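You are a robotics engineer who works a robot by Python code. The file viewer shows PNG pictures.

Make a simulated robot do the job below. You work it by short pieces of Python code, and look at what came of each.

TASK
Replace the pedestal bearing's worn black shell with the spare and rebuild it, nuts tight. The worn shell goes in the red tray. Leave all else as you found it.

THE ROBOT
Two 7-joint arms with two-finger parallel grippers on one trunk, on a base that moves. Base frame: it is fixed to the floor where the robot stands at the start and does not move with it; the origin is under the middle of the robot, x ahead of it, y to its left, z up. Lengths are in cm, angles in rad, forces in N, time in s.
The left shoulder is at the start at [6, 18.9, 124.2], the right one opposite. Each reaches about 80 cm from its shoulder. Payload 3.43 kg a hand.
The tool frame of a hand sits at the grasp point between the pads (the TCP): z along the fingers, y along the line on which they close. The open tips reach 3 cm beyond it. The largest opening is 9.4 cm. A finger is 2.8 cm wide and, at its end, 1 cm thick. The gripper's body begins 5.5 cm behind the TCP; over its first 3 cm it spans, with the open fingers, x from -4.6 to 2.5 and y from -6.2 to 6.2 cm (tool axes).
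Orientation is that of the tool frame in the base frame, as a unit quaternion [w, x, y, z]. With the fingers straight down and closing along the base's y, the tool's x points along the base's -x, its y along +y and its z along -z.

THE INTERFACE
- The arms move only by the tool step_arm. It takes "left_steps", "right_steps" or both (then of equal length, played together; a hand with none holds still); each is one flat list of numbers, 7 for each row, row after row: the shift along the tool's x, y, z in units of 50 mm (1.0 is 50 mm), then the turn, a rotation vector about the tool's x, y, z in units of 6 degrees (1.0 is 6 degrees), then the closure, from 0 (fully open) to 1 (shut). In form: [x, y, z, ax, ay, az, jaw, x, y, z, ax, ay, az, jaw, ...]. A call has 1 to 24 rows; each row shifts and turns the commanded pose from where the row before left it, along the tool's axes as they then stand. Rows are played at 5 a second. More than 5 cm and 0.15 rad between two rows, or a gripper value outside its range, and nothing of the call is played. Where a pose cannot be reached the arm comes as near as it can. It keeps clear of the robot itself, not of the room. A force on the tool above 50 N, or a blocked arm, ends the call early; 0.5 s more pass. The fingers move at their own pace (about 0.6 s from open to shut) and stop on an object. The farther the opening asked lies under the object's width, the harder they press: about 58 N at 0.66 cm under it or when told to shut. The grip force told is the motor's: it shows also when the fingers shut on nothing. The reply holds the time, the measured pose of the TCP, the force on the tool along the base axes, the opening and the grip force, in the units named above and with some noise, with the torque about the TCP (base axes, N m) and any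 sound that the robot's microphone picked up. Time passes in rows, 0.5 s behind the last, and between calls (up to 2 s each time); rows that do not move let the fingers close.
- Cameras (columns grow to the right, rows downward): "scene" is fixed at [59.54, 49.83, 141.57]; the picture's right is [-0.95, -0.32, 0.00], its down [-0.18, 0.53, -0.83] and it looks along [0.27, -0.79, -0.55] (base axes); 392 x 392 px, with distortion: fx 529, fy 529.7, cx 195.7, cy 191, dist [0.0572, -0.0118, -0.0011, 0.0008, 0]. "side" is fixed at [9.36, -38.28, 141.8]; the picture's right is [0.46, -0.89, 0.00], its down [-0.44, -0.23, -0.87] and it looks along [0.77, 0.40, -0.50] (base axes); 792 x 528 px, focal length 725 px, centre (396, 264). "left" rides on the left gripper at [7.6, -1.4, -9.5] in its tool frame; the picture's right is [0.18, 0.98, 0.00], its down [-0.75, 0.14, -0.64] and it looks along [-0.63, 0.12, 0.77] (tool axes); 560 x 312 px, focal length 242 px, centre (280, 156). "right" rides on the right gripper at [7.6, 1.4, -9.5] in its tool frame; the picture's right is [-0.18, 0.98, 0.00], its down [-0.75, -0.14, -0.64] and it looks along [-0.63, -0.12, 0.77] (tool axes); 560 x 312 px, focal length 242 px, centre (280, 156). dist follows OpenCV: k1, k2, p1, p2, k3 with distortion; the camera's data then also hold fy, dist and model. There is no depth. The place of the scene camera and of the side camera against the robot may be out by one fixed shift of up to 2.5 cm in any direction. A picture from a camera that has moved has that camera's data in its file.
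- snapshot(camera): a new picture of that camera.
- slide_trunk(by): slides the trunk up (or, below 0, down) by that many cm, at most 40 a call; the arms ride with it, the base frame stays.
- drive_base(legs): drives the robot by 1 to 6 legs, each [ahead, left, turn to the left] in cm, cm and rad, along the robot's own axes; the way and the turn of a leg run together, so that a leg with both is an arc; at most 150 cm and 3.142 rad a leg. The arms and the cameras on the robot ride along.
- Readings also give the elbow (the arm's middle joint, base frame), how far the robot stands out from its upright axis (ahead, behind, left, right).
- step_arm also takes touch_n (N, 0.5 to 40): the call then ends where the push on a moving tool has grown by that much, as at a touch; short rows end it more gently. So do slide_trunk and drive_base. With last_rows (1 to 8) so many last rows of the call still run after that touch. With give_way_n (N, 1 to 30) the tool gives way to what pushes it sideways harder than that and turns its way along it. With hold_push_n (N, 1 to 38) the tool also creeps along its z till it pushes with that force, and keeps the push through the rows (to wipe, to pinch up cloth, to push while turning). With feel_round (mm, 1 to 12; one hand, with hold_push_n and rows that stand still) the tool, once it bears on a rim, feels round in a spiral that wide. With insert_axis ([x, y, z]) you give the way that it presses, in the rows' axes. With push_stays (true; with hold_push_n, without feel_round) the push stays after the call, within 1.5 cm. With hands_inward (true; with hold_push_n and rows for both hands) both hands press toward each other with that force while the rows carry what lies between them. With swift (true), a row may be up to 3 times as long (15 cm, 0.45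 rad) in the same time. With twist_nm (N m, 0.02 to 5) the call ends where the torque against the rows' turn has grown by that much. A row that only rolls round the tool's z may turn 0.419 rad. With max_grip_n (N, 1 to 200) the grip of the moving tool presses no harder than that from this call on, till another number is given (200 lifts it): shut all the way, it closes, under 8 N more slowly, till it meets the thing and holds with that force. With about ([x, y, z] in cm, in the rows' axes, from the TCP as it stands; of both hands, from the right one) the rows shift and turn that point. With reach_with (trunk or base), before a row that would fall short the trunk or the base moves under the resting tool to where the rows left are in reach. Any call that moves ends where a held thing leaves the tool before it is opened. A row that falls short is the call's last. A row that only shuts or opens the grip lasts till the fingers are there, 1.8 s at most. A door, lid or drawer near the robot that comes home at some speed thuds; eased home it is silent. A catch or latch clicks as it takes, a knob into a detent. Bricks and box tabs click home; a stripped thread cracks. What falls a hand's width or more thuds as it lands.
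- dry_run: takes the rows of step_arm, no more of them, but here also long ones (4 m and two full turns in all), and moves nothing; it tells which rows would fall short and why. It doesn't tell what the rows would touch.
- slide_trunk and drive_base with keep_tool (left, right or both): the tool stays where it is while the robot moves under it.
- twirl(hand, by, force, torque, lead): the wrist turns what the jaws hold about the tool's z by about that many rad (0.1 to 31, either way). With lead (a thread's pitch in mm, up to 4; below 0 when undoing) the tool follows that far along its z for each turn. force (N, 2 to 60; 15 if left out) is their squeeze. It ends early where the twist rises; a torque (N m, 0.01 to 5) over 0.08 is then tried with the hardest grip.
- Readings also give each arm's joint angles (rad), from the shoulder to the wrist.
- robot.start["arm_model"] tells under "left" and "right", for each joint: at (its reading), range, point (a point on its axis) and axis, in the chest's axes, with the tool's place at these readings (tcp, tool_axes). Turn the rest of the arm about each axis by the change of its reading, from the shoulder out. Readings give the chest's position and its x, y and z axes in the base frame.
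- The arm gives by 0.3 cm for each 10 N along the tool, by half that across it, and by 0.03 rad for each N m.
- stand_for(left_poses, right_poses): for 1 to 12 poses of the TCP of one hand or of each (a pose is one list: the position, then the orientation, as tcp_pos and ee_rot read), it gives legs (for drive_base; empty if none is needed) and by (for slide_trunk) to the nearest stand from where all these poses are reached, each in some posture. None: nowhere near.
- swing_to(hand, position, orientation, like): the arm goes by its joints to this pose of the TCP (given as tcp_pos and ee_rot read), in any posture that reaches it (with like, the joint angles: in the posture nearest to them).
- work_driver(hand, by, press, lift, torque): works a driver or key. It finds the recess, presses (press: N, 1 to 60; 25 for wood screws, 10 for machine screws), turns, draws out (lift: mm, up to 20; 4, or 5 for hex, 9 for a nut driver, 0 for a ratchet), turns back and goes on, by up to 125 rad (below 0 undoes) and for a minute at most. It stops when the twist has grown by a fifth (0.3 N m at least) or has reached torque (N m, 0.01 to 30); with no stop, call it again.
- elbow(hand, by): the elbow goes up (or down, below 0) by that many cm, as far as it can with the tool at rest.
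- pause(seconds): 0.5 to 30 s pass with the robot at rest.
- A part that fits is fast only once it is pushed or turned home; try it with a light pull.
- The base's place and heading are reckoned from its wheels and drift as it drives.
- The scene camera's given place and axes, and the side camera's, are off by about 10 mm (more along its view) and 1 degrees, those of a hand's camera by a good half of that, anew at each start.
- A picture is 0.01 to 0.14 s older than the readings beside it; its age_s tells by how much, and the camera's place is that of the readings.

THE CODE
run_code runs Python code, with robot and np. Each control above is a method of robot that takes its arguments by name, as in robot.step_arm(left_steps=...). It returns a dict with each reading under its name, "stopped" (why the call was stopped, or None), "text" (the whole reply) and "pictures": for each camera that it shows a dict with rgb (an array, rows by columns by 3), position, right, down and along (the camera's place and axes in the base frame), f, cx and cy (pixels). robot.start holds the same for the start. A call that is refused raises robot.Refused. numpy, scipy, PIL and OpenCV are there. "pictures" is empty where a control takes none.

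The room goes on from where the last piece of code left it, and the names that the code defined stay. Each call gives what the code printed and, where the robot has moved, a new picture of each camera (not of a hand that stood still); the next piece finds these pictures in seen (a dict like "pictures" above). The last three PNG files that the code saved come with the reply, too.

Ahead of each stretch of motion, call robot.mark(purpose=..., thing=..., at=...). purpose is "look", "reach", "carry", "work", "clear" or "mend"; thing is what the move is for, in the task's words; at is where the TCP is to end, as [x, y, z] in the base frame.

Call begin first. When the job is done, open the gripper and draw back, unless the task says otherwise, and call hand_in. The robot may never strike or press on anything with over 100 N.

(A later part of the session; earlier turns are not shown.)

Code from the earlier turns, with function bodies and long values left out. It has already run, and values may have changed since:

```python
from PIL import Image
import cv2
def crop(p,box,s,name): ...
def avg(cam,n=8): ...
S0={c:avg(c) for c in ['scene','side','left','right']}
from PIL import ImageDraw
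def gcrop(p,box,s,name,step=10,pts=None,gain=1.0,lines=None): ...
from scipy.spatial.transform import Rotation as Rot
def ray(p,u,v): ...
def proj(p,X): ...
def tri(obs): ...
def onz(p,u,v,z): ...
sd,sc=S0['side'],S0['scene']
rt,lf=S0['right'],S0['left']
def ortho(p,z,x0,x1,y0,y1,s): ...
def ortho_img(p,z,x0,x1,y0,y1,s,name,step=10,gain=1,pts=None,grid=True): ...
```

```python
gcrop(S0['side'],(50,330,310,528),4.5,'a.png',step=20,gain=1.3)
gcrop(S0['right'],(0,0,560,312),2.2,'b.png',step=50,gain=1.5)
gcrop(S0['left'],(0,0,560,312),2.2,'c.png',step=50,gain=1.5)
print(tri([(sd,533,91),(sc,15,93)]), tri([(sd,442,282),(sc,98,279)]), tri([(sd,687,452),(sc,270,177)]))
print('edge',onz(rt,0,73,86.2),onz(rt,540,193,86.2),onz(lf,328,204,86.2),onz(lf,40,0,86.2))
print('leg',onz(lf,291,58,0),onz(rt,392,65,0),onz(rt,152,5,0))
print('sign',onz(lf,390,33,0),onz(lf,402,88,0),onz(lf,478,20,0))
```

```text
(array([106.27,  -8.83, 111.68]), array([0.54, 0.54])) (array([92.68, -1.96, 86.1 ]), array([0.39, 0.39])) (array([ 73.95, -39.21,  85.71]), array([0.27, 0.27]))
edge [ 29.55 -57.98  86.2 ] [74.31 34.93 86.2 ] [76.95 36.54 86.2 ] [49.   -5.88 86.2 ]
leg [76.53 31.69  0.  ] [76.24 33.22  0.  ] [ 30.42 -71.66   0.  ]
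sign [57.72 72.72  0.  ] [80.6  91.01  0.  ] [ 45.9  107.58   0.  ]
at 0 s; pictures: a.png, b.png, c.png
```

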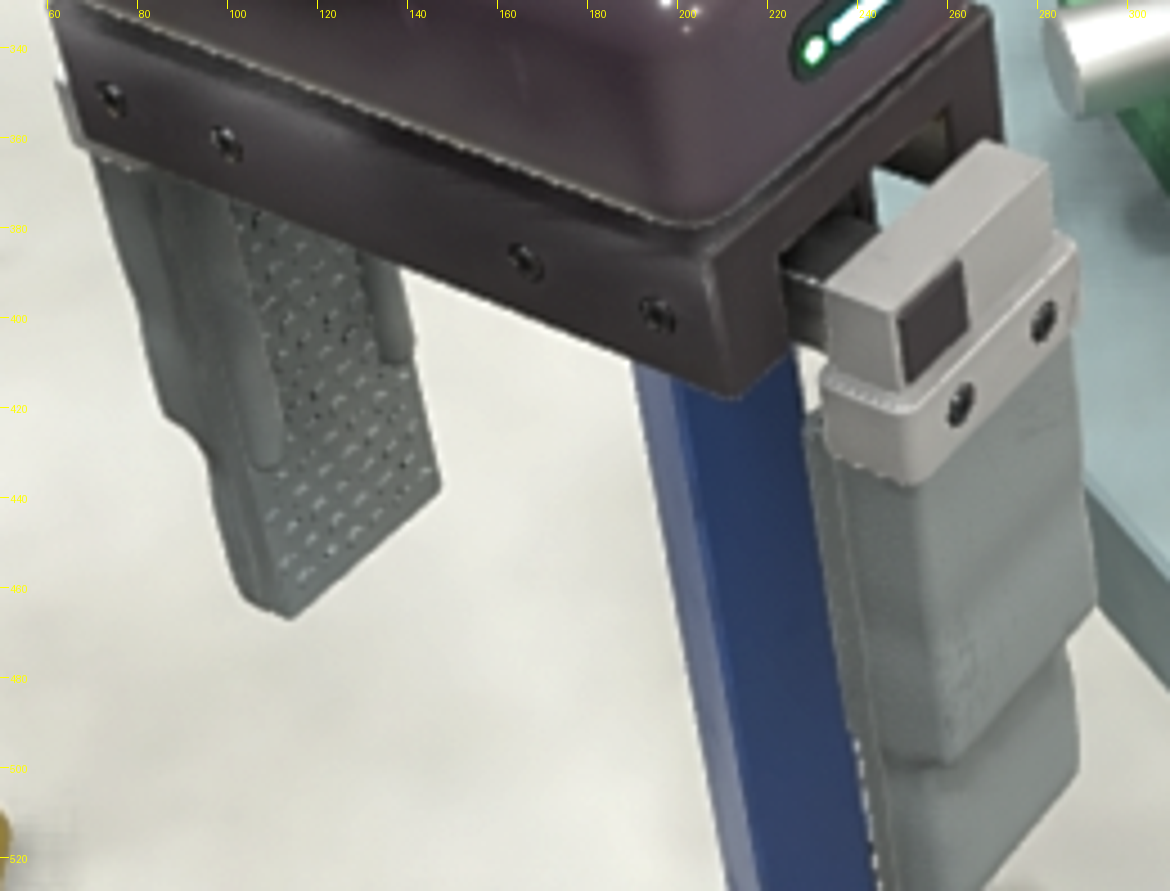

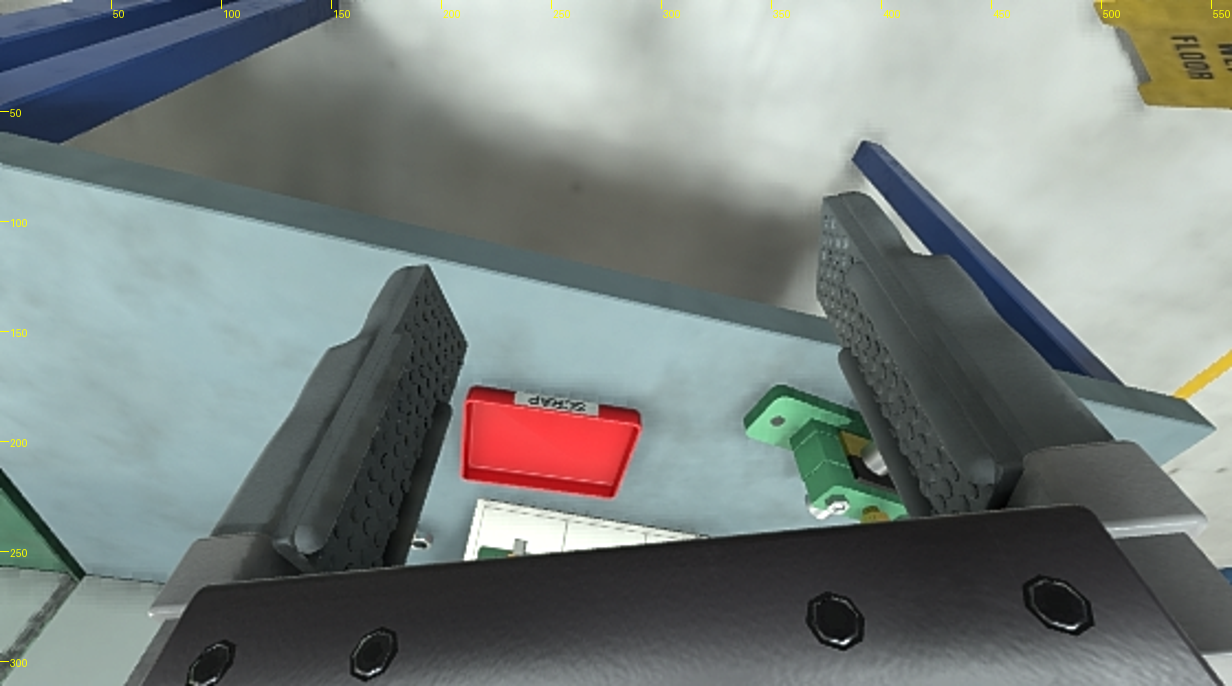

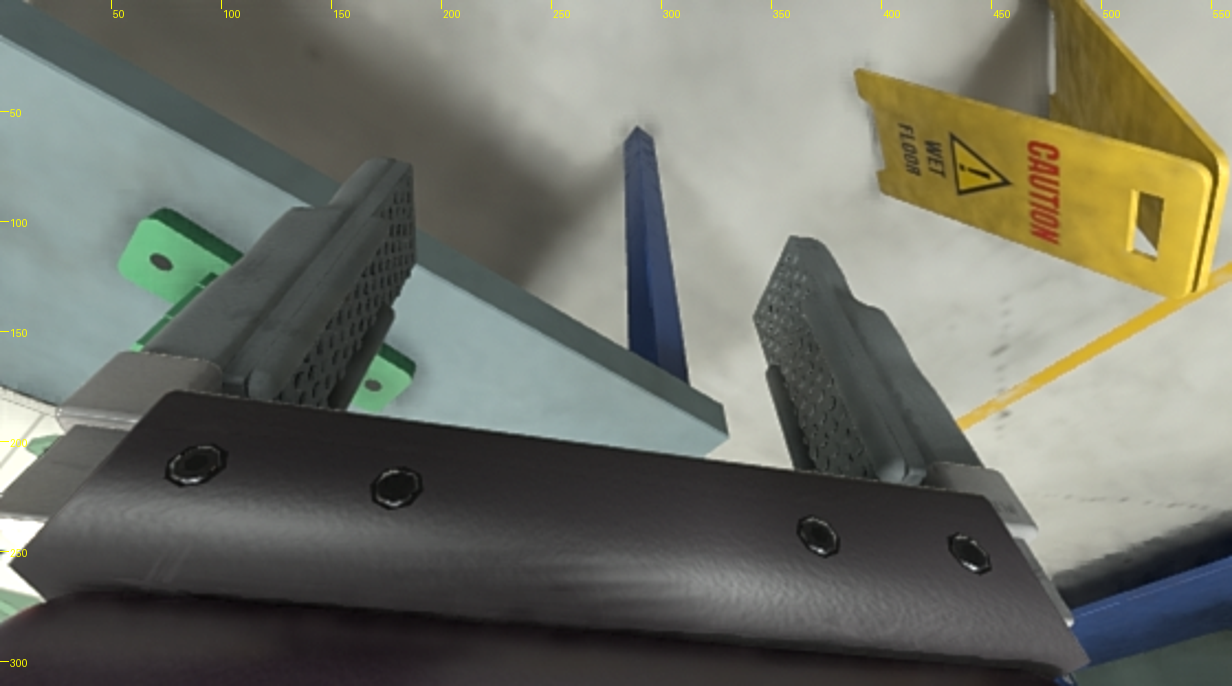

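```python
def Rdown(psi_deg,tilt=0):
    R0=np.array([[-1,0,0],[0,1,0],[0,0,-1.]])
    return Rot.from_euler('z',psi_deg,degrees=True).as_matrix()@Rot.from_euler('y',tilt,degrees=True).as_matrix()@R0
def q_of(R):
    x,y,z,w=Rot.from_matrix(R).as_quat(); return [w,x,y,z]
def R_of(q):
    return Rot.from_quat([q[1],q[2],q[3],q[0]]).as_matrix()
def pose(p,psi): return [float(v) for v in list(p)+q_of(Rdown(psi))]
r=robot.stand_for(left_poses=[pose([98,8,90],-34),pose([98,8,102],-34),pose([68.5,0.5,96],-124)],right_poses=[pose([68.5,0.5,96],56),pose([65,-28,90],56),pose([71,4,98],0)])
print(r['text'])
# arm reach from the model
AM=robot.start['arm_model']
def fk(hand,q):
    m=AM[hand]; T=np.eye(4)
    pts=[]
    for i in range(7):
        a=np.array(m['axis'][i]);a/=np.linalg.norm(a); p=np.array(m['point'][i])
        pts.append((T@np.r_[p,1])[:3])
        R=Rot.from_rotvec(a*(q[i]-m['at'][i])).as_matrix(); Ti=np.eye(4);Ti[:3,:3]=R;Ti[:3,3]=p-R@p
        T=T@Ti
    return (T@np.r_[m['tcp'],1])[:3],T[:3,:3]@np.array(m['tool_axes']).T,np.array(pts)
pp=np.array(AM['left']['point']); print(np.linalg.norm(np.diff(pp,axis=0),axis=1), np.linalg.norm(pp[5]-pp[3]))
for n,a,b in [('sp near-left top',(391,243),(45,308.5)),('sp far-left top',(378.5,230.5),(10.5,324)),('sp near right top',(422.5,235.5),(30,286.5))]:
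    print(n,tri([(sd,*a),(sc,*b)]))
```

```text
legs: [[45.0, 0.0, 0.0], [0.0, 0.0, -0.262]]
by: -10.0
[10.   15.88 16.25  9.32 18.39  7.  ] 27.263112441539025
sp near-left top (array([95.22,  7.9 , 88.85]), array([0.45, 0.45]))
sp far-left top (array([98.01, 11.62, 88.82]), array([0.46, 0.46]))
sp near right top (array([99.66,  4.74, 88.76]), array([0.54, 0.54]))
at 0 s; pictures: scene, side
```

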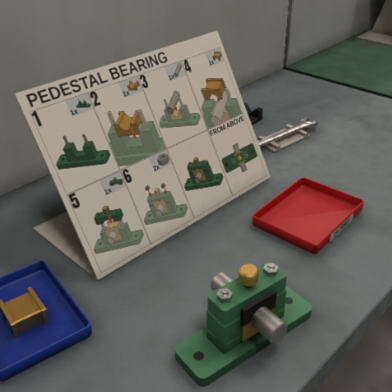

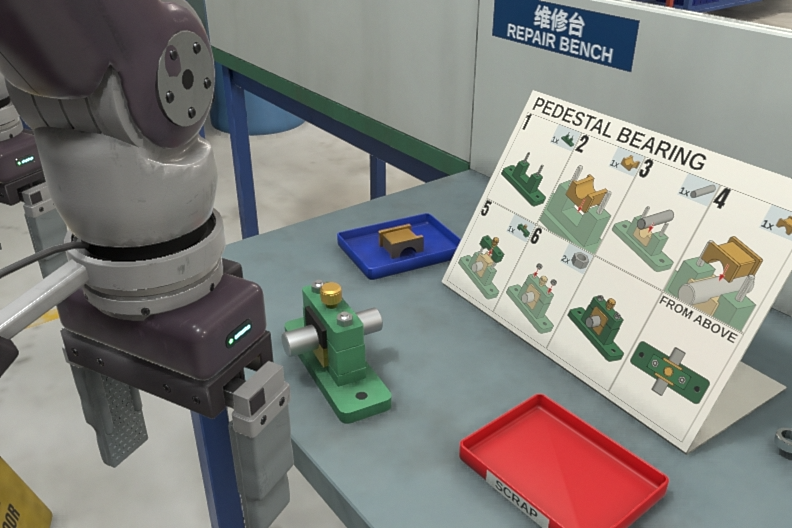

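```python
from scipy.optimize import least_squares
def ik(hand,p,R,chest_p,chest_R,q0=None):
    m=AM[hand]; lo,hi=np.array(m['range']).T
    pl=chest_R.T@(np.array(p)-chest_p); Rl=chest_R.T@R
    q0=np.array(m['at'] if q0 is None else q0)
    def f(q):
        a,b,_=fk(hand,q); return np.r_[a-pl,20*Rot.from_matrix(b@Rl.T).as_rotvec(),0.02*(q-q0)]
    s=least_squares(f,np.clip(q0,lo+.06,hi-.06),bounds=(lo+.05,hi-.05))
    pts=fk(hand,s.x)[2]
    return s.x,np.linalg.norm(s.fun[:6]),np.linalg.norm(pts[5]-pts[1])
nn=np.array([0.901,-0.434]);tt=np.array([0.434,0.901])
for (n_,t_,h,zc) in [(24,30,-0.5,124.1),(24,30,-0.5,118),(26,30,-0.5,124.1)]:
    c=np.r_[n_*nn+t_*tt,zc]; Rc=Rot.from_euler('z',h).as_matrix(); print(c)
    for hand,p,psi in [('left',[98.3,7,89.5],-36),('left',[98.3,7,101],-36),('left',[68.5,0.5,96],-124),('right',[68.5,.5,96],56),('right',[65,-28,90],56),('right',[66,-2.8,98],56),('right',[66,-2.8,110],56)]:
        print(hand,p,ik(hand,p,Rdown(psi),c,Rc))
```

```text
[ 34.64  16.61 124.1 ]
left [98.3, 7, 89.5] (array([ 0.06,  1.41,  0.06,  0.8 ,  0.  ,  0.87, -0.19]), np.float64(8.849243485926906e-05), np.float64(56.53165528476446))
left [98.3, 7, 101] (array([ 0.06,  1.23, -0.21,  1.19,  0.  ,  0.91, -0.19]), np.float64(0.48049633572876876), np.float64(54.157561998643644))
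left [68.5, 0.5, 96] (array([-0.49,  0.59,  0.53,  1.73,  0.  ,  0.3 , -1.18]), np.float64(8.53742624954185e-05), np.float64(36.58950381107714))
right [68.5, 0.5, 96] (array([-0.59,  0.62,  0.52,  1.64,  0.  ,  0.36, -0.89]), np.float64(6.619120985241816e-05), np.float64(38.7089522236132))
right [65, -28, 90] (array([ 0.13,  0.92,  0.42,  1.4 , -0.  ,  0.4 , -1.61]), np.float64(0.00011344865383543904), np.float64(44.71717765310175))
right [66, -2.8, 98] (array([-0.5 ,  0.5 ,  0.56,  1.75,  0.  ,  0.34, -0.98]), np.float64(7.69965514526703e-05), np.float64(35.75331928409396))
right [66, -2.8, 110] (array([-0.5 ,  0.24,  0.42,  1.84,  0.  ,  0.65, -0.98]), np.float64(4.699564988462818e-05), np.float64(35.87059876623211))
[ 34.64  16.61 118.  ]
left [98.3, 7, 89.5] (array([ 0.06,  1.24,  0.08,  0.92,  0.  ,  0.91, -0.19]), np.float64(7.45440012421051e-05), np.float64(55.320980373389574))
left [98.3, 7, 101] (array([ 0.06,  1.08, -0.21,  1.3 ,  0.  ,  0.91, -0.19]), np.float64(1.5716089203974328), np.float64(52.768473471707466))
left [68.5, 0.5, 96] (array([-0.49,  0.44,  0.46,  1.81,  0.  ,  0.43, -1.18]), np.float64(6.212624720432928e-05), np.float64(35.814413341157525))
right [68.5, 0.5, 96] (array([-0.59,  0.47,  0.47,  1.71,  0.  ,  0.49, -0.89]), np.float64(5.208582194979245e-05), np.float64(37.977139757493134))
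right [65, -28, 90] (array([ 0.13,  0.75,  0.41,  1.49, -0.  ,  0.49, -1.61]), np.float64(9.767610906541267e-05), np.float64(43.247041008050516))
right [66, -2.8, 98] (array([-0.5 ,  0.35,  0.49,  1.81,  0.  ,  0.48, -0.98]), np.float64(5.752855580580001e-05), np.float64(35.30693874793362))
right [66, -2.8, 110] (array([-0.5 ,  0.16,  0.33,  1.82,  0.  ,  0.83, -0.98]), np.float64(4.172434533222318e-05), np.float64(37.43500542516359))
[ 36.45  15.75 124.1 ]
left [98.3, 7, 89.5] (array([ 0.06,  1.3 ,  0.14,  0.94,  0.  ,  0.77, -0.19]), np.float64(5.528818661474269e-05), np.float64(54.59756845149279))
left [98.3, 7, 101] (array([ 0.06,  1.02,  0.14,  1.09,  0.  ,  0.9 , -0.19]), np.float64(4.1395765242881905e-05), np.float64(52.798651294227234))
left [68.5, 0.5, 96] (array([-0.52,  0.55,  0.56,  1.79,  0.  ,  0.25, -1.15]), np.float64(9.639331117283276e-05), np.float64(34.92809579597963))
right [68.5, 0.5, 96] (array([-0.61,  0.58,  0.55,  1.69,  0.  ,  0.32, -0.86]), np.float64(7.094674536280652e-05), np.float64(37.038109156837834))
right [65, -28, 90] (array([ 0.14,  0.86,  0.47,  1.47, -0.  ,  0.34, -1.62]), np.float64(0.0001281584294771873), np.float64(42.85089043573724))
right [66, -2.8, 98] (array([-0.53,  0.45,  0.6 ,  1.8 ,  0.  ,  0.29, -0.95]), np.float64(8.435742193383763e-05), np.float64(33.98555767844427))
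right [66, -2.8, 110] (array([-0.53,  0.19,  0.44,  1.9 ,  0.  ,  0.62, -0.95]), np.float64(4.666173642518341e-05), np.float64(34.10891594626571))
at 0 s; pictures: none, as the robot has not moved
```

```python
robot.mark(purpose="reach",thing="pedestal bearing",at=[55.5,-12.4,112.4])
r=robot.drive_base(legs=[[30.6,25.0,-0.5]])
print(r['text'])
```

```text
time: 3.1
left_tcp_pos: [87.22, 12.25, 108.21]
left_ee_rot: [-0.001, 0.243, 0.97, 0.0]
left_force: [-0.3, -0.6, -0.7]
left_wrist_torque: [-0.01, 0.01, -0.01]
left_opening: 9.4
left_gripper_force: 0.1
left_joint angles: [0.051, 0.489, 0.307, 1.625, 0.0, 0.721, -0.052]
left_elbow: [68.64, 21.06, 146.99]
right_tcp_pos: [55.28, -12.41, 112.49]
right_ee_rot: [-0.001, 0.243, 0.97, 0.0]
right_force: [0.4, -0.3, 0.0]
right_wrist_torque: [-0.01, 0.01, 0.04]
right_opening: 9.39
right_gripper_force: 0.0
right_joint angles: [-0.126, -0.096, 0.464, 2.183, 0.0, 0.59, 0.127]
right_elbow: [38.84, -5.68, 153.69]
trunk travel left (down, up): [-81.4, 17.6]
robot x, y, heading: [34.94, 16.31, -0.487]
stands out: [52.4, 25.8, 27.2, 26.7]
chest position: [35.28, 16.15, 124.18]
chest axes: [[0.882, -0.4713, -0.0014], [0.4713, 0.882, -0.0001], [0.0013, -0.0006, 1.0]]
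at 3 s; pictures: scene, right, left, side
```

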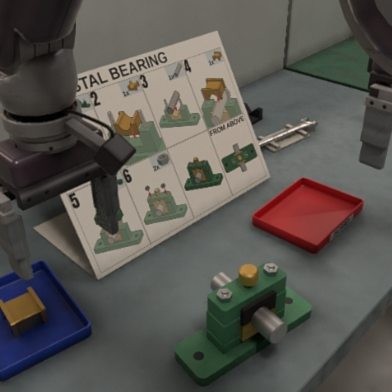

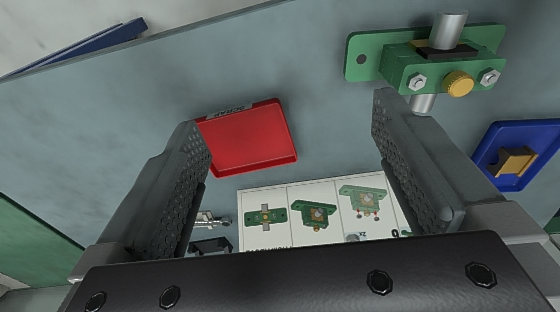

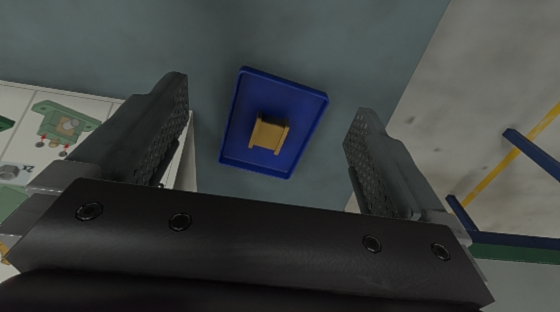

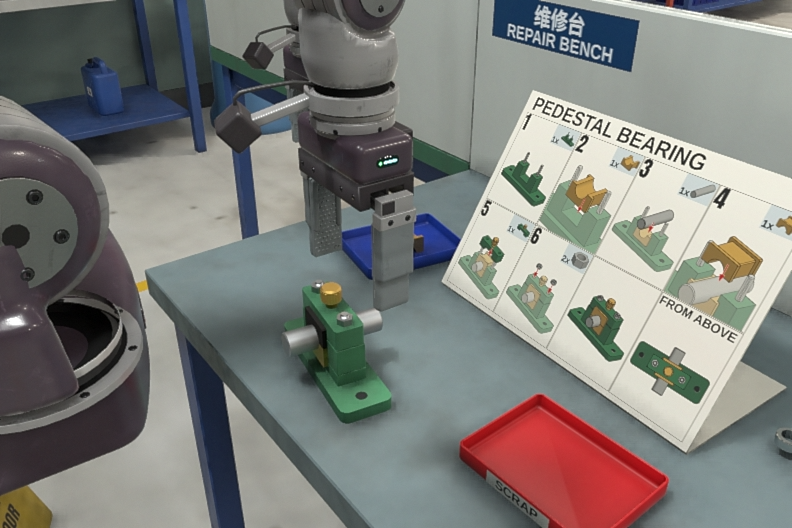

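```python
def look(cam,n=8):
    rs=[robot.snapshot(camera=cam) for i in range(n)]
    ps=[r['pictures'][cam] for r in rs]
    p=dict(ps[0]); p['rgb']=np.clip(np.mean([q['rgb'].astype(float) for q in ps],0)+.5,0,255).astype(np.uint8)
    for k in ['position','right','down','along']:
        p[k]=np.mean([q[k] for q in ps],0)
    p['cam']=cam; p['r']=rs[-1]; p['possd']=np.std([q['position'] for q in ps],0)
    return p
S1={c:look(c) for c in ['scene','side','left','right']}
print(S1['right']['r']['text'], S1['right']['possd'], S1['right']['r'].keys())
gcrop(S1['right'],(335,0,515,125),7,'a.png',gain=1.3)
gcrop(S1['left'],(210,60,340,185),8,'b.png',gain=1.8)
gcrop(S1['right'],(180,190,300,265),9,'c.png',gain=1.3)
```

```text
taken [0. 0. 0.] dict_keys(['stopped', 'text', 'taken', 'pictures'])
at 3 s; pictures: a.png, b.png, c.png
```

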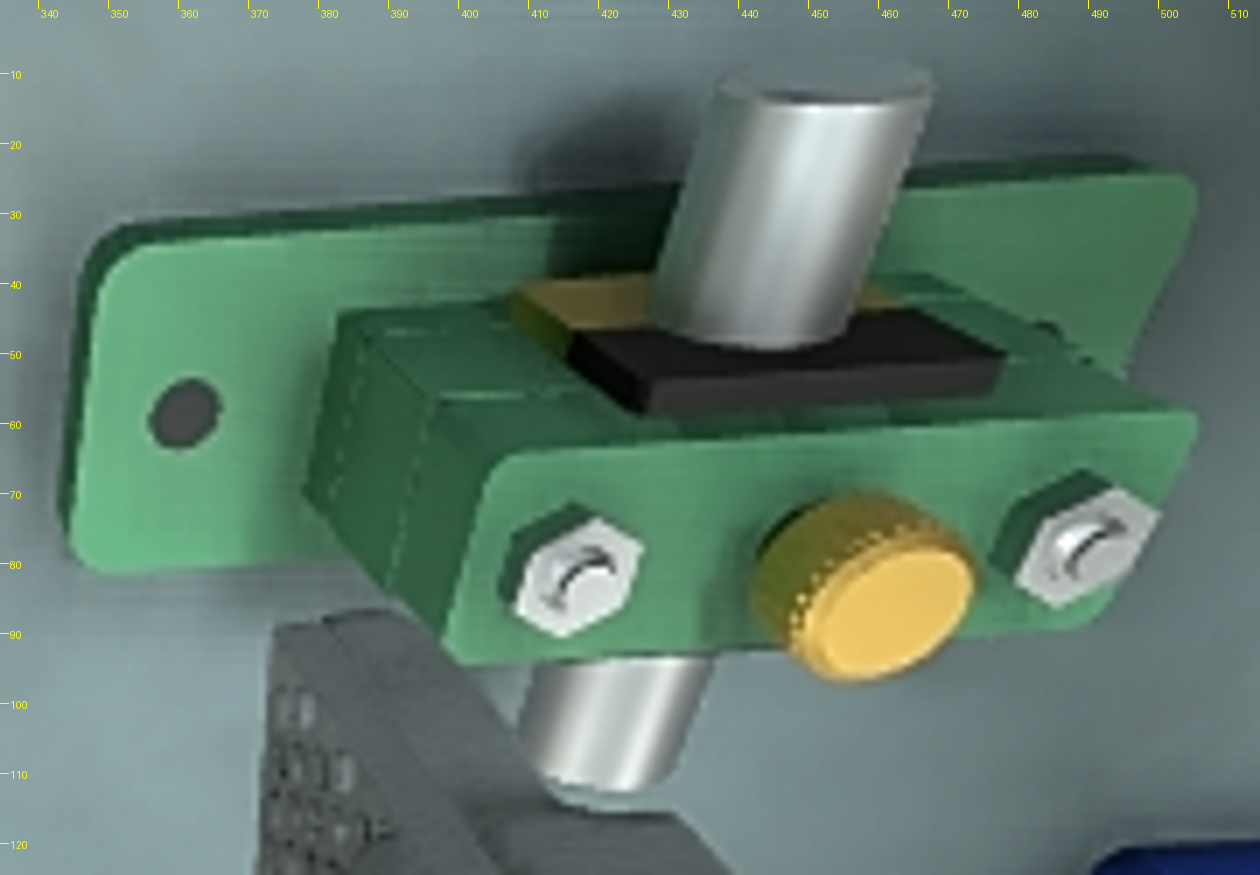

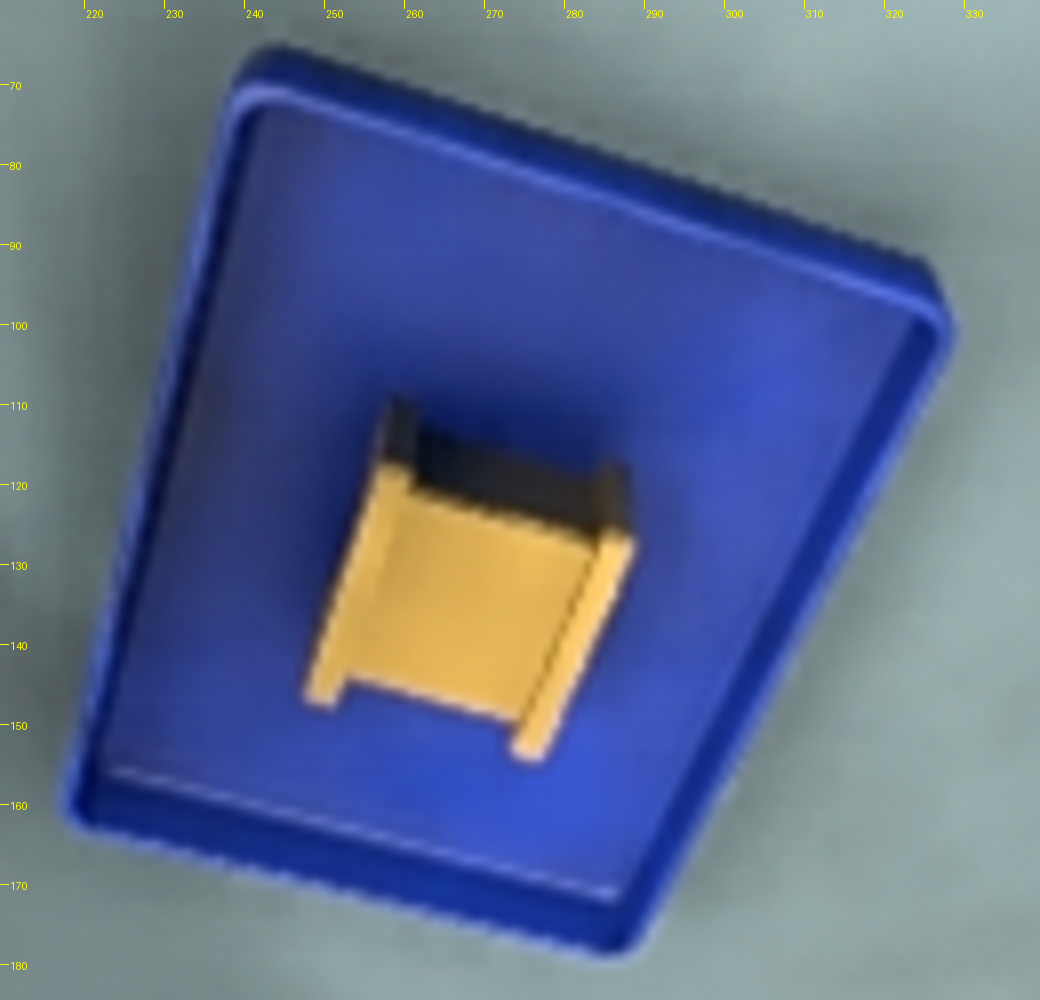

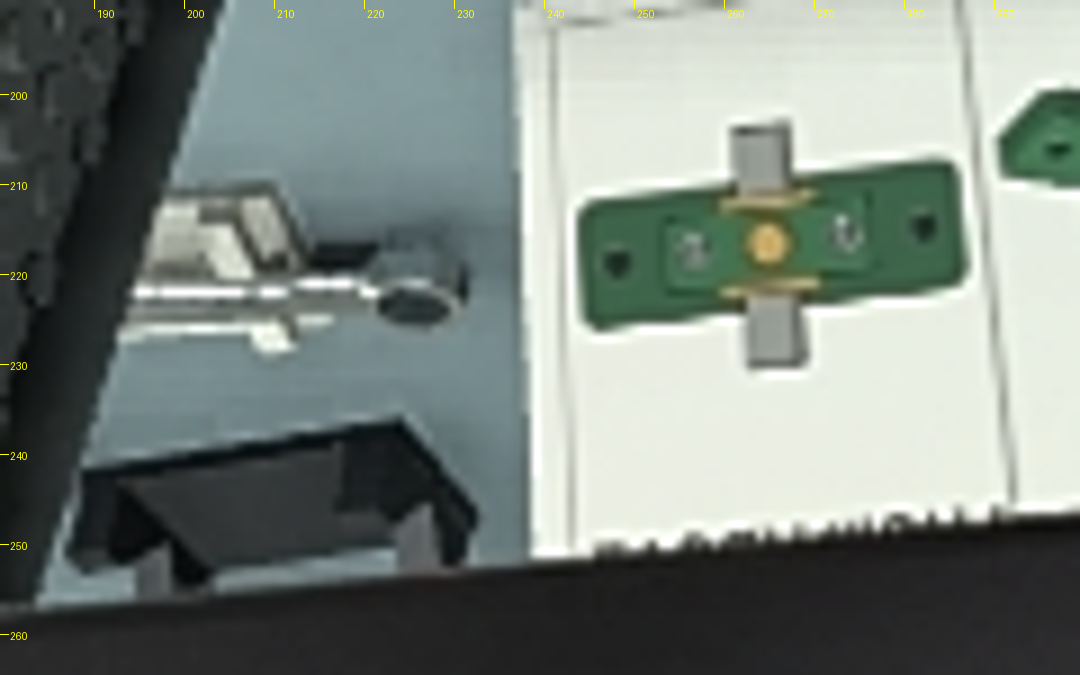

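```python
last=r
def cam_in_tool(p,rd,hand):
    R=R_of(rd[hand+'_ee_rot']); t=np.array(rd[hand+'_tcp_pos'])
    return R.T@(p['position']-t),R.T@p['right'],R.T@p['down'],R.T@p['along']
np.set_printoptions(precision=3)
for h in ['right','left']:
    print(cam_in_tool(S1[h],last,h)); print(cam_in_tool(S0[h],robot.start,h))
print(last['right_tcp_pos'],last['right_ee_rot'],last['right_joint angles'], S1['right']['position'], seen['right']['position'])
def multi(items,name,cols=2):
    ims=[]
    for it in items:
        gcrop(it[0],it[1],it[2],'_t.png',**(it[3] if len(it)>3 else {})); ims.append(Image.open('_t.png').copy())
    import os; os.remove('_t.png')
    w=max(i.width for i in ims);h=max(i.height for i in ims); rows=(len(ims)+cols-1)//cols
    o=Image.new('RGB',(w*cols,h*rows))
    for k,i in enumerate(ims): o.paste(i,((k%cols)*w,(k//cols)*h))
    o.save(name)
multi([(S1['right'],(165,110,225,200),10,dict(gain=1.8)),(S1['right'],(360,80,420,170),10,dict(gain=1.8))],'a.png')
multi([(S0['right'],(165,110,225,200),10,dict(gain=1.8)),(S0['right'],(360,80,420,170),10,dict(gain=1.8))],'b.png')
multi([(S0['left'],(145,62,205,152),10,dict(gain=2)),(S1['left'],(330,97,390,187),10,dict(gain=2))],'c.png')
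```

```text
(array([ 7.612,  1.537, -9.406]), array([-0.184,  0.983,  0.   ]), array([-0.754, -0.141, -0.641]), array([-0.63 , -0.119,  0.767]))
(array([ 7.6  ,  1.409, -9.507]), array([-0.184,  0.983,  0.002]), array([-0.754, -0.14 , -0.642]), array([-0.631, -0.12 ,  0.767]))
(array([ 7.629, -1.487, -9.684]), array([0.184, 0.983, 0.   ]), array([-0.754,  0.141, -0.641]), array([-0.63 ,  0.118,  0.768]))
(array([ 7.462, -1.405, -9.525]), array([0.183, 0.983, 0.003]), array([-0.753,  0.142, -0.642]), array([-0.632,  0.115,  0.767]))
[55.28, -12.41, 112.49] [-0.001, 0.243, 0.97, 0.0] [-0.126, -0.096, 0.464, 2.183, 0.0, 0.59, 0.127] [ 49.31  -7.47 121.91] [ 49.31  -7.47 121.91]
at 3 s; pictures: a.png, b.png, c.png
```

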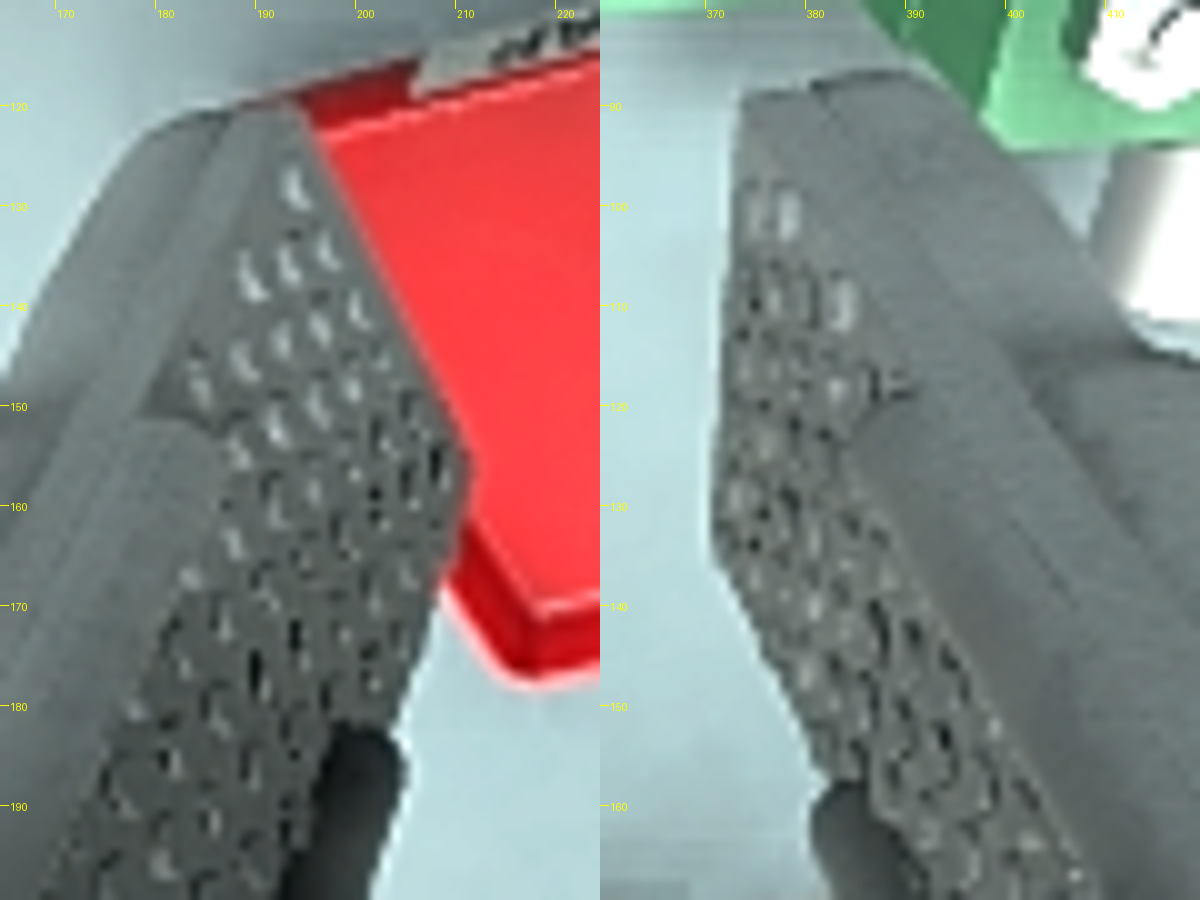

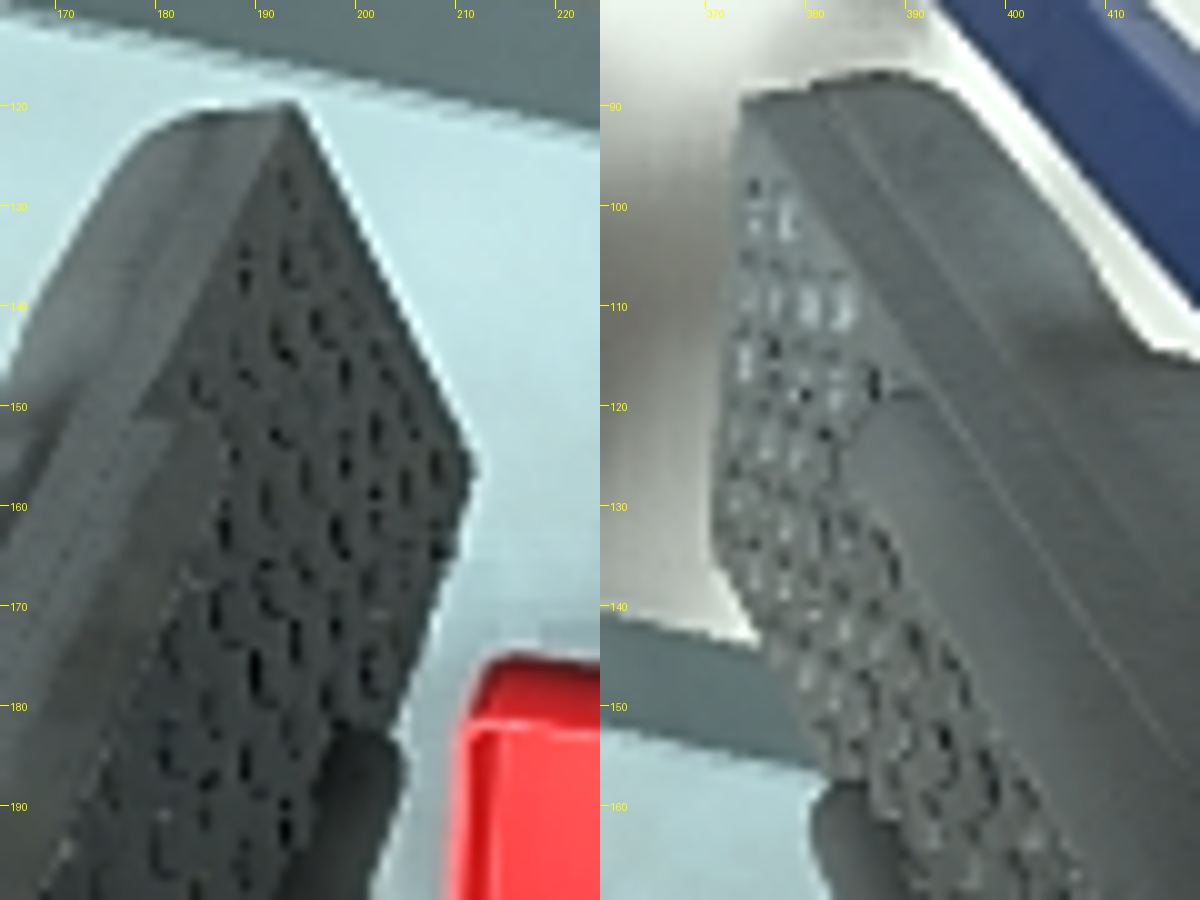

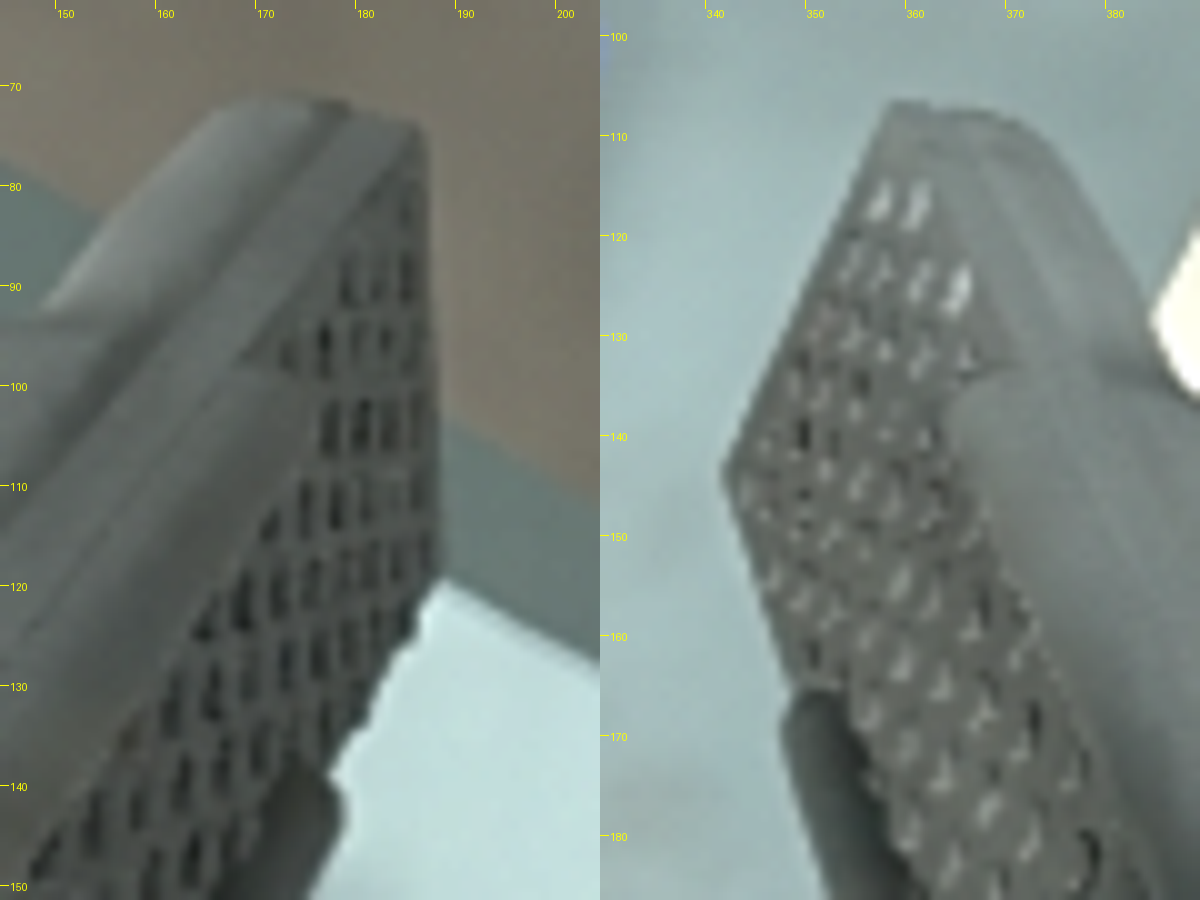

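```python
its=[]
for (x,y) in [(96,300),(170,297),(380,282),(481,275)]:
    its.append((S1['right'],(x-20,y-18,x+20,y+18),8,dict(gain=2)))
for (x,y) in [(89,211),(180,222),(372,244),(440,252)]:
    its.append((S0['left'],(x-20,y-18,x+20,y+18),8,dict(gain=2)))
multi(its,'a.png',4)
def nomcam(hand):
    s=1 if hand=='right' else -1
    al=np.array([-0.630,-0.118*s,0.7675]); al/=np.linalg.norm(al)
    ri=np.array([-0.1841*s,0.9829,0]); ri-=al*(ri@al); ri/=np.linalg.norm(ri)
    return np.array([7.6,1.42*s,-9.5]),np.stack([ri,np.cross(al,ri),al],1)
def mkcam(t,R,base=None):
    d=dict(base) if base is not None else dict(f=241.5,cx=280.,cy=156.)
    d.update(position=np.array(t),right=R[:,0],down=R[:,1],along=R[:,2]); return d
for h in ['right','left']:
    c=mkcam(*nomcam(h)); print(proj(c,[[1.4,-4.7,3],[-1.4,-4.7,3],[1.4,4.7,3],[-1.4,4.7,3],[0,0,3],[0,0,0]]))
```

```text
[[196.741 113.557]
 [213.66  150.095]
 [359.893  85.547]
 [358.728 128.131]
 [279.557 121.008]
 [279.568 152.441]]
[[199.107  85.547]
 [200.272 128.131]
 [362.259 113.557]
 [345.34  150.095]
 [279.443 121.008]
 [279.432 152.441]]
at 3 s; pictures: a.png
```

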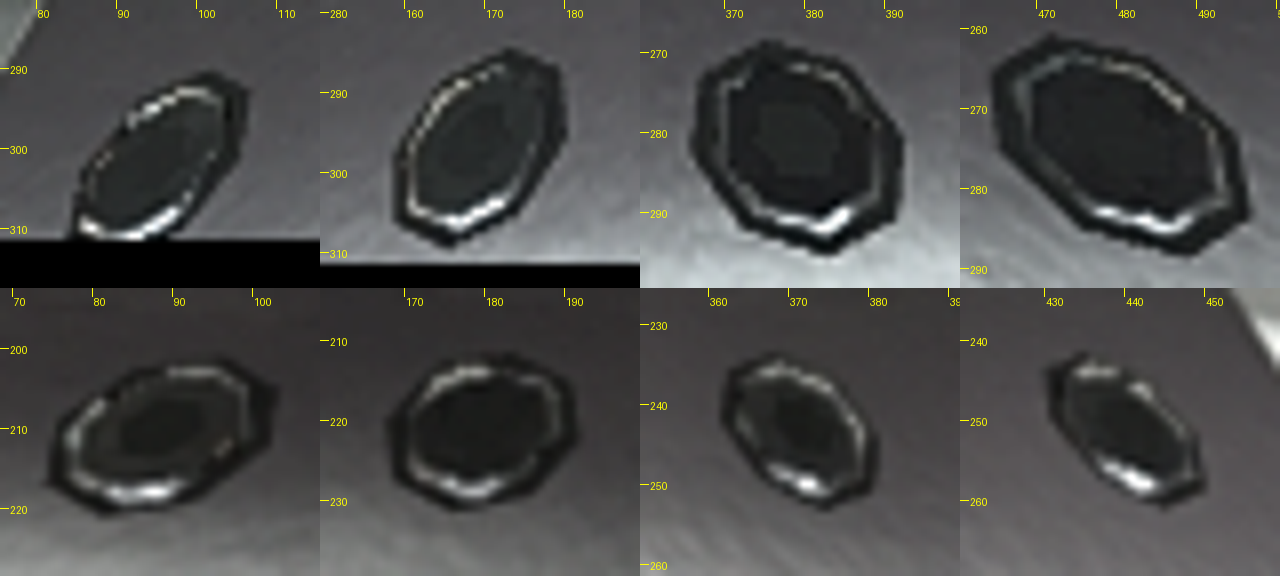

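```python
def toolpose(p,hand):
    t,Rm=nomcam(hand); Rc=np.stack([p['right'],p['down'],p['along']],1)
    U,_,Vt=np.linalg.svd(Rc@Rm.T); R=U@Vt
    return p['position']-R@t,R
PAR={} # name: [value, prior, sigma]
def par(n,v,s):
    PAR[n]=[np.atleast_1d(np.array(v,float)).copy(),np.atleast_1d(np.array(v,float)).copy(),np.atleast_1d(np.array(s,float))]
for h in ['right','left']: par('c_'+h,np.zeros(6),[.5,.5,.9,.01,.01,.01])
for h in ['side','scene']: par('c_'+h,np.zeros(6),[1.5,1.5,2,.02,.02,.02])
par('tipx',1.35,.1); par('tipy',4.7,.05); par('tipz',3.0,.05); par('scr',[2.4,2.1,4,-6.3],[.2,1,1,1])
par('B',[68.5,.5,86.2,np.radians(55.7)],[5,5,5,.2])
for n,v in dict(dh=8,ds=3.87,hn=9.6,rn=.92,fw=2.7,fy=2.4,hf=8,hs=5.3,pl=5.3,pw=1.8,hc=8.9,hp=6.3,hcup=11.4).items(): par(n,v,1)
par('hb',1.4,.3); par('dR',0,.2); par('dL',0,.2)
def V(n):
    v=PAR[n][0]; return v[0] if len(v)==1 else v
def corr(p,cam=None):
    cam=cam or p['cam']; c=V('c_'+cam); R=np.stack([p['right'],p['down'],p['along']],1)
    return mkcam(p['position']+R@c[:3],R@Rot.from_rotvec(c[3:]).as_matrix(),p)
def toolcam(h):
    d=mkcam(*nomcam(h)); d['cam']=h; return d
def Bw(x,B='B'):
    b=V(B); c,s=np.cos(b[3]),np.sin(b[3]); x=np.array(x,float)
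    return b[:3]+x@np.array([[c,s,0],[-s,c,0],[0,0,1]])
def nutc(side,k):
    a=np.radians(30+60*k)+V('dL' if side>0 else 'dR')
    return Bw([side*V('ds')+V('rn')*np.cos(a),V('rn')*np.sin(a),V('hn')])
OBS=[]
def ob(p,fn,uv,s=0.4,name=''): OBS.append((p,fn,np.array(uv,float),s,name))
for c in S0: S0[c]['cam']=c
for h,tips,scr in [('right',[(193.7,119.3),(212,156),(373.5,89.3),(370.6,135)],[(95.3,301.6),(169.4,296.9),(379.1,281.9),(480.6,274.7)]),
                   ('left',[(186.8,73.7),(188.5,119),(358.5,106.4),(341.5,143.8)],[(88.8,210.9),(179.8,221.4),(371.4,243.5),(440.2,251.3)])]:
    tc=toolcam(h)
    for (sx,sy),uv in zip([(1,-1),(-1,-1),(1,1),(-1,1)],tips):
        ob(tc,lambda sx=sx,sy=sy:[sx*V('tipx'),sy*V('tipy'),V('tipz')],uv,.5,h+' tip')
    for (sy,i),uv in zip([(-1,2),(-1,1),(1,1),(1,2)],scr):
        ob(tc,lambda sy=sy,i=i:[V('scr')[0],sy*V('scr')[i],V('scr')[3]],uv,.5,h+' scr')
# corners k: 0=30deg(+u,+Y),1=90,2=150,3=210,4=270,5=330
p=S1['right']
for k,uv in zip([1,0,5,4,3,2],[(419.9,73.4),(426.6,77.5),(423.6,86.4),(414.6,90.6),(408.1,86.8),(410.5,78.1)]): ob(p,lambda k=k:nutc(-1,k),uv,.4,'r1 nutR')
for k,uv in zip([1,0,5,4,3,2],[(494.4,68.9),(500.2,73.2),(495.4,81.9),(485.2,86.5),(479.4,82.5),(483.6,73.9)]): ob(p,lambda k=k:nutc(1,k),uv,.4,'r1 nutL')
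holeR=lambda:Bw([-V('dh'),0,V('hb')]); holeL=lambda:Bw([V('dh'),0,V('hb')])
def fl(sx,sy,h): return lambda:Bw([sx*V('fw'),sy*V('fy'),V(h)])
def pil(sx,sy,h): return lambda:Bw([sx*V('pl'),sy*V('pw'),V(h)])
cup=lambda:Bw([0,0,V('hcup')])
ob(p,holeR,(360.9,58.5),.25,'r1 hole'); ob(p,cup,(461.1,86.8),.5,'r1 cup')
for a,uv in [((-1,1,'hf'),(427.4,53.1)),((1,1,'hf'),(478.4,50.1)),((-1,1,'hs'),(417.2,46.6)),((1,1,'hs'),(465.6,43.4))]: ob(p,fl(*a),uv,.5,'r1 fl')
for a,uv in [((-1,1,'hb'),(382.8,44.2)),((-1,-1,'hb'),(377.6,69.5)),((-1,1,'hp'),(396.3,56.3))]: ob(p,pil(*a),uv,.7,'r1 pil')
p=S0['scene']
ob(p,holeL,(198,355.2),.25,'sc hL'); ob(p,holeR,(288,300.1),.4,'sc hR'); ob(p,cup,(248,269),.5,'sc cup')
ob(p,lambda:Bw([-V('ds'),0,V('hn')]),(270.4,267),.3,'sc nR'); ob(p,lambda:Bw([V('ds'),0,V('hn')]),(224.2,293),.3,'sc nL')
for a,uv in [((-1,1,'hf'),(276,291.7)),((1,1,'hf'),(243.3,310.8)),((-1,1,'hs'),(275,306.5)),((1,1,'hs'),(243,325.7))]: ob(p,fl(*a),uv,.5,'sc fl')
for a,uv in [((1,1,'hb'),(223,353.8)),((1,-1,'hb'),(206,336.8)),((-1,1,'hb'),(283.3,316)),((1,1,'hp'),(223.7,326.8)),((-1,1,'hp'),(285.5,289.7))]: ob(p,pil(*a),uv,.6,'sc pil')
p=S0['side']
ob(p,holeR,(361,395.1),.25,'sd hR'); ob(p,cup,(330.5,286.3),.5,'sd cup')
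ob(p,lambda:Bw([-V('ds'),0,V('hn')]),(344.2,316.5),.4,'sd nR'); ob(p,lambda:Bw([V('ds'),0,V('hn')]),(318,284),.6,'sd nL')
for a,uv in [((-1,1,'hf'),(321.5,330.5)),((1,1,'hf'),(304.5,306.3)),((-1,1,'hs'),(322.6,348.3))]: ob(p,fl(*a),uv,.5,'sd fl')
for a,uv in [((-1,1,'hb'),(338,386)),((-1,-1,'hb'),(365.6,376.7)),((-1,1,'hp'),(336,352.3)),((-1,-1,'hp'),(364.5,343.3))]: ob(p,pil(*a),uv,.6,'sd pil')
def solve(show=True,free=None):
    names=free or list(PAR); x0=np.concatenate([PAR[n][0] for n in names])
    def setx(x):
        i=0
        for n in names: k=len(PAR[n][0]); PAR[n][0]=x[i:i+k].copy(); i+=k
    def f(x):
        setx(x); cache={}; out=[]
        for p,fn,uv,s,_ in OBS:
            if id(p) not in cache: cache[id(p)]=corr(p)
            out.append((proj(cache[id(p)],fn())[0]-uv)/s)
        return np.concatenate(out+[(PAR[n][0]-PAR[n][1])/PAR[n][2] for n in names])
    s=least_squares(f,x0,loss='soft_l1',f_scale=2); res=f(s.x)
    sd_=np.sqrt(np.diag(np.linalg.inv(s.jac.T@s.jac))); i=0
    if show:
        for n in names:
            k=len(PAR[n][0]); print(n,PAR[n][0],'+-',sd_[i:i+k]); i+=k
        d={}
        for j,o in enumerate(OBS): d.setdefault(o[4],[]).append(res[2*j:2*j+2]*o[3])
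        print({k:round(float(np.sqrt(np.mean(np.square(v)))),2) for k,v in d.items()})
solve()
```

```text
c_right [-0.209 -0.633  1.162 -0.011 -0.003 -0.004] +- [0.037 0.069 0.146 0.004 0.003 0.002]
c_left [ 0.351  0.413  0.657  0.002  0.007 -0.011] +- [0.034 0.076 0.151 0.005 0.003 0.002]
c_side [ 1.578 -0.069  0.4   -0.011  0.    -0.004] +- [0.779 0.75  1.207 0.009 0.009 0.004]
c_scene [-0.136  0.15   0.653  0.007 -0.005  0.013] +- [0.715 0.579 1.171 0.008 0.006 0.004]
tipx [1.366] +- [0.019]
tipy [4.719] +- [0.049]
tipz [2.995] +- [0.05]
scr [ 2.341  2.138  3.899 -6.275] +- [0.092 0.042 0.076 0.115]
B [69.848  0.218 84.986  0.96 ] +- [0.457 0.19  0.756 0.004]
dh [7.992] +- [0.174]
ds [3.885] +- [0.085]
hn [9.781] +- [0.289]
rn [0.996] +- [0.025]
fw [2.747] +- [0.063]
fy [2.421] +- [0.057]
hf [7.908] +- [0.275]
hs [5.363] +- [0.26]
pl [5.331] +- [0.119]
pw [1.761] +- [0.046]
hc [8.9] +- [1.]
hp [6.312] +- [0.263]
hcup [11.527] +- [0.312]
hb [1.37] +- [0.255]
dR [-0.01] +- [0.019]
dL [-0.01] +- [0.017]
{'right tip': 0.44, 'right scr': 0.19, 'left tip': 0.21, 'left scr': 0.11, 'r1 nutR': 0.15, 'r1 nutL': 0.08, 'r1 hole': 0.07, 'r1 cup': 0.74, 'r1 fl': 0.26, 'r1 pil': 0.29, 'sc hL': 0.05, 'sc hR': 0.09, 'sc cup': 0.29, 'sc nR': 0.03, 'sc nL': 0.19, 'sc fl': 0.23, 'sc pil': 0.19, 'sd hR': 0.11, 'sd cup': 0.45, 'sd nR': 0.12, 'sd nL': 0.4, 'sd fl': 0.21, 'sd pil': 0.29}
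at 3 s; pictures: none, as the robot has not moved
```

```python
from scipy.spatial.transform import Slerp
JAW={'left':9.4,'right':9.4}
def cur(hand):
    return toolpose(robot.snapshot(camera=hand)['pictures'][hand],hand)
def smooth_path(P,rad):
    P=[np.array(p,float) for p in P]; out=[P[0]]
    for i in range(1,len(P)-1):
        a,b,c=P[i-1],P[i],P[i+1]; la,lc=np.linalg.norm(b-a),np.linalg.norm(c-b)
        rr=rad[i-1] if np.ndim(rad) else rad
        ra=min(rr,la*(0.95 if i==1 else .5)); rc=min(rr,lc*(0.95 if i==len(P)-2 else .5))
        p0=b+(a-b)/la*ra; p2=b+(c-b)/lc*rc
        for s in np.linspace(0,1,12): out.append((1-s)**2*p0+2*s*(1-s)*b+s*s*p2)
    out.append(P[-1]); return np.array(out)
def plan(hand,pts,R1=None,op=None,v=3.0,w=0.14,rad=3,rot=(0,1),jw=(0,1),n=None,start=None):
    p0,R0=start or cur(hand); R1=R0 if R1 is None else R1
    op0=JAW[hand]; op=op0 if op is None else op
    C=smooth_path([p0]+list(pts),rad); L=np.r_[0,np.cumsum(np.linalg.norm(np.diff(C,axis=0),axis=1))]
    rv=Rot.from_matrix(R0.T@R1).as_rotvec()
    for N in ([n] if n else range(2,73)):
        k=np.arange(N)+.5; ra=min(2.5,N/2); sp=np.minimum(1,np.minimum(k,N-k)/ra); s=np.r_[0,np.cumsum(sp)]/sp.sum()
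        fr=np.clip((s-rot[0])/(rot[1]-rot[0]),0,1)
        if np.diff(s).max()*L[-1]<=v and np.diff(fr).max()*np.linalg.norm(rv)<=w: break
    fj=np.clip((s-jw[0])/(jw[1]-jw[0]),0,1)
    X=np.stack([np.interp(s*L[-1],L,C[:,i]) for i in range(3)],1); rows=[]
    for i in range(N):
        Ra=R0@Rot.from_rotvec(rv*fr[i]).as_matrix()
        rows.append(np.r_[Ra.T@(X[i+1]-X[i])/5,rv*(fr[i+1]-fr[i])/np.radians(6),np.clip(1-(op0+(op-op0)*fj[i+1])/9.4,0,1)])
    return np.array(rows)
def rep(r,hand):
    p,R=cur(hand); psi=np.degrees(np.arctan2(-R[1,0],-R[0,0]))
    print('t',r['time'],'stop:',r['stopped'],'|',hand,'pos',p,'psi %.2f'%psi,'zax',R[:,2],'F',r[hand+'_force'],'T',r[hand+'_wrist_torque'],'open',r[hand+'_opening'],'grip',r[hand+'_gripper_force'])
    ex={k:v for k,v in r.items() if k not in robot.start}
    if ex: print(ex)
def play(hand,rows,**kw):
    global last
    rows=np.array(rows,float).reshape(-1,7)
    for i in range(0,len(rows),24):
        last=robot.step_arm(**{hand+'_steps':[float(x) for x in rows[i:i+24].ravel()]},**kw)
        if last['stopped']: break
    JAW[hand]=9.4*(1-rows[-1,6]); rep(last,hand); return last
def go(hand,pts,R1=None,op=None,kw={},**k): return play(hand,plan(hand,pts,R1,op,**k),**kw)
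def mark(pu,th,at): robot.mark(purpose=pu,thing=th,at=[round(float(x),1) for x in at])
nR=Bw([-V('ds'),0,V('hn')]); print(nR)
tg=[nR[0],nR[1],101.5]
mark('reach','right nut',tg)
go('right',[[nR[0],nR[1],105],tg],Rdown(25),3.0,rot=(0,.9))
R2=look('right')
gcrop(R2,(160,20,420,250),4.5,'a.png',step=20,gain=1.3,pts=proj(corr(R2),[nutc(s,k) for s in (-1,1) for k in range(6)]+[holeR(),cup()]))
```

```text
[67.619 -2.965 94.767]
t 6.2 stop: None | right pos [ 67.708  -2.928 101.589] psi 24.80 zax [ 0.     0.004 -1.   ] F [0.8, 0.0, 0.5] T [0.01, 0.0, -0.01] open 2.91 grip 0.1
{"right joints allow a turn about the tool's z of": [3.316, -2.443]}
at 6 s; pictures: scene, right, side, a.png
```

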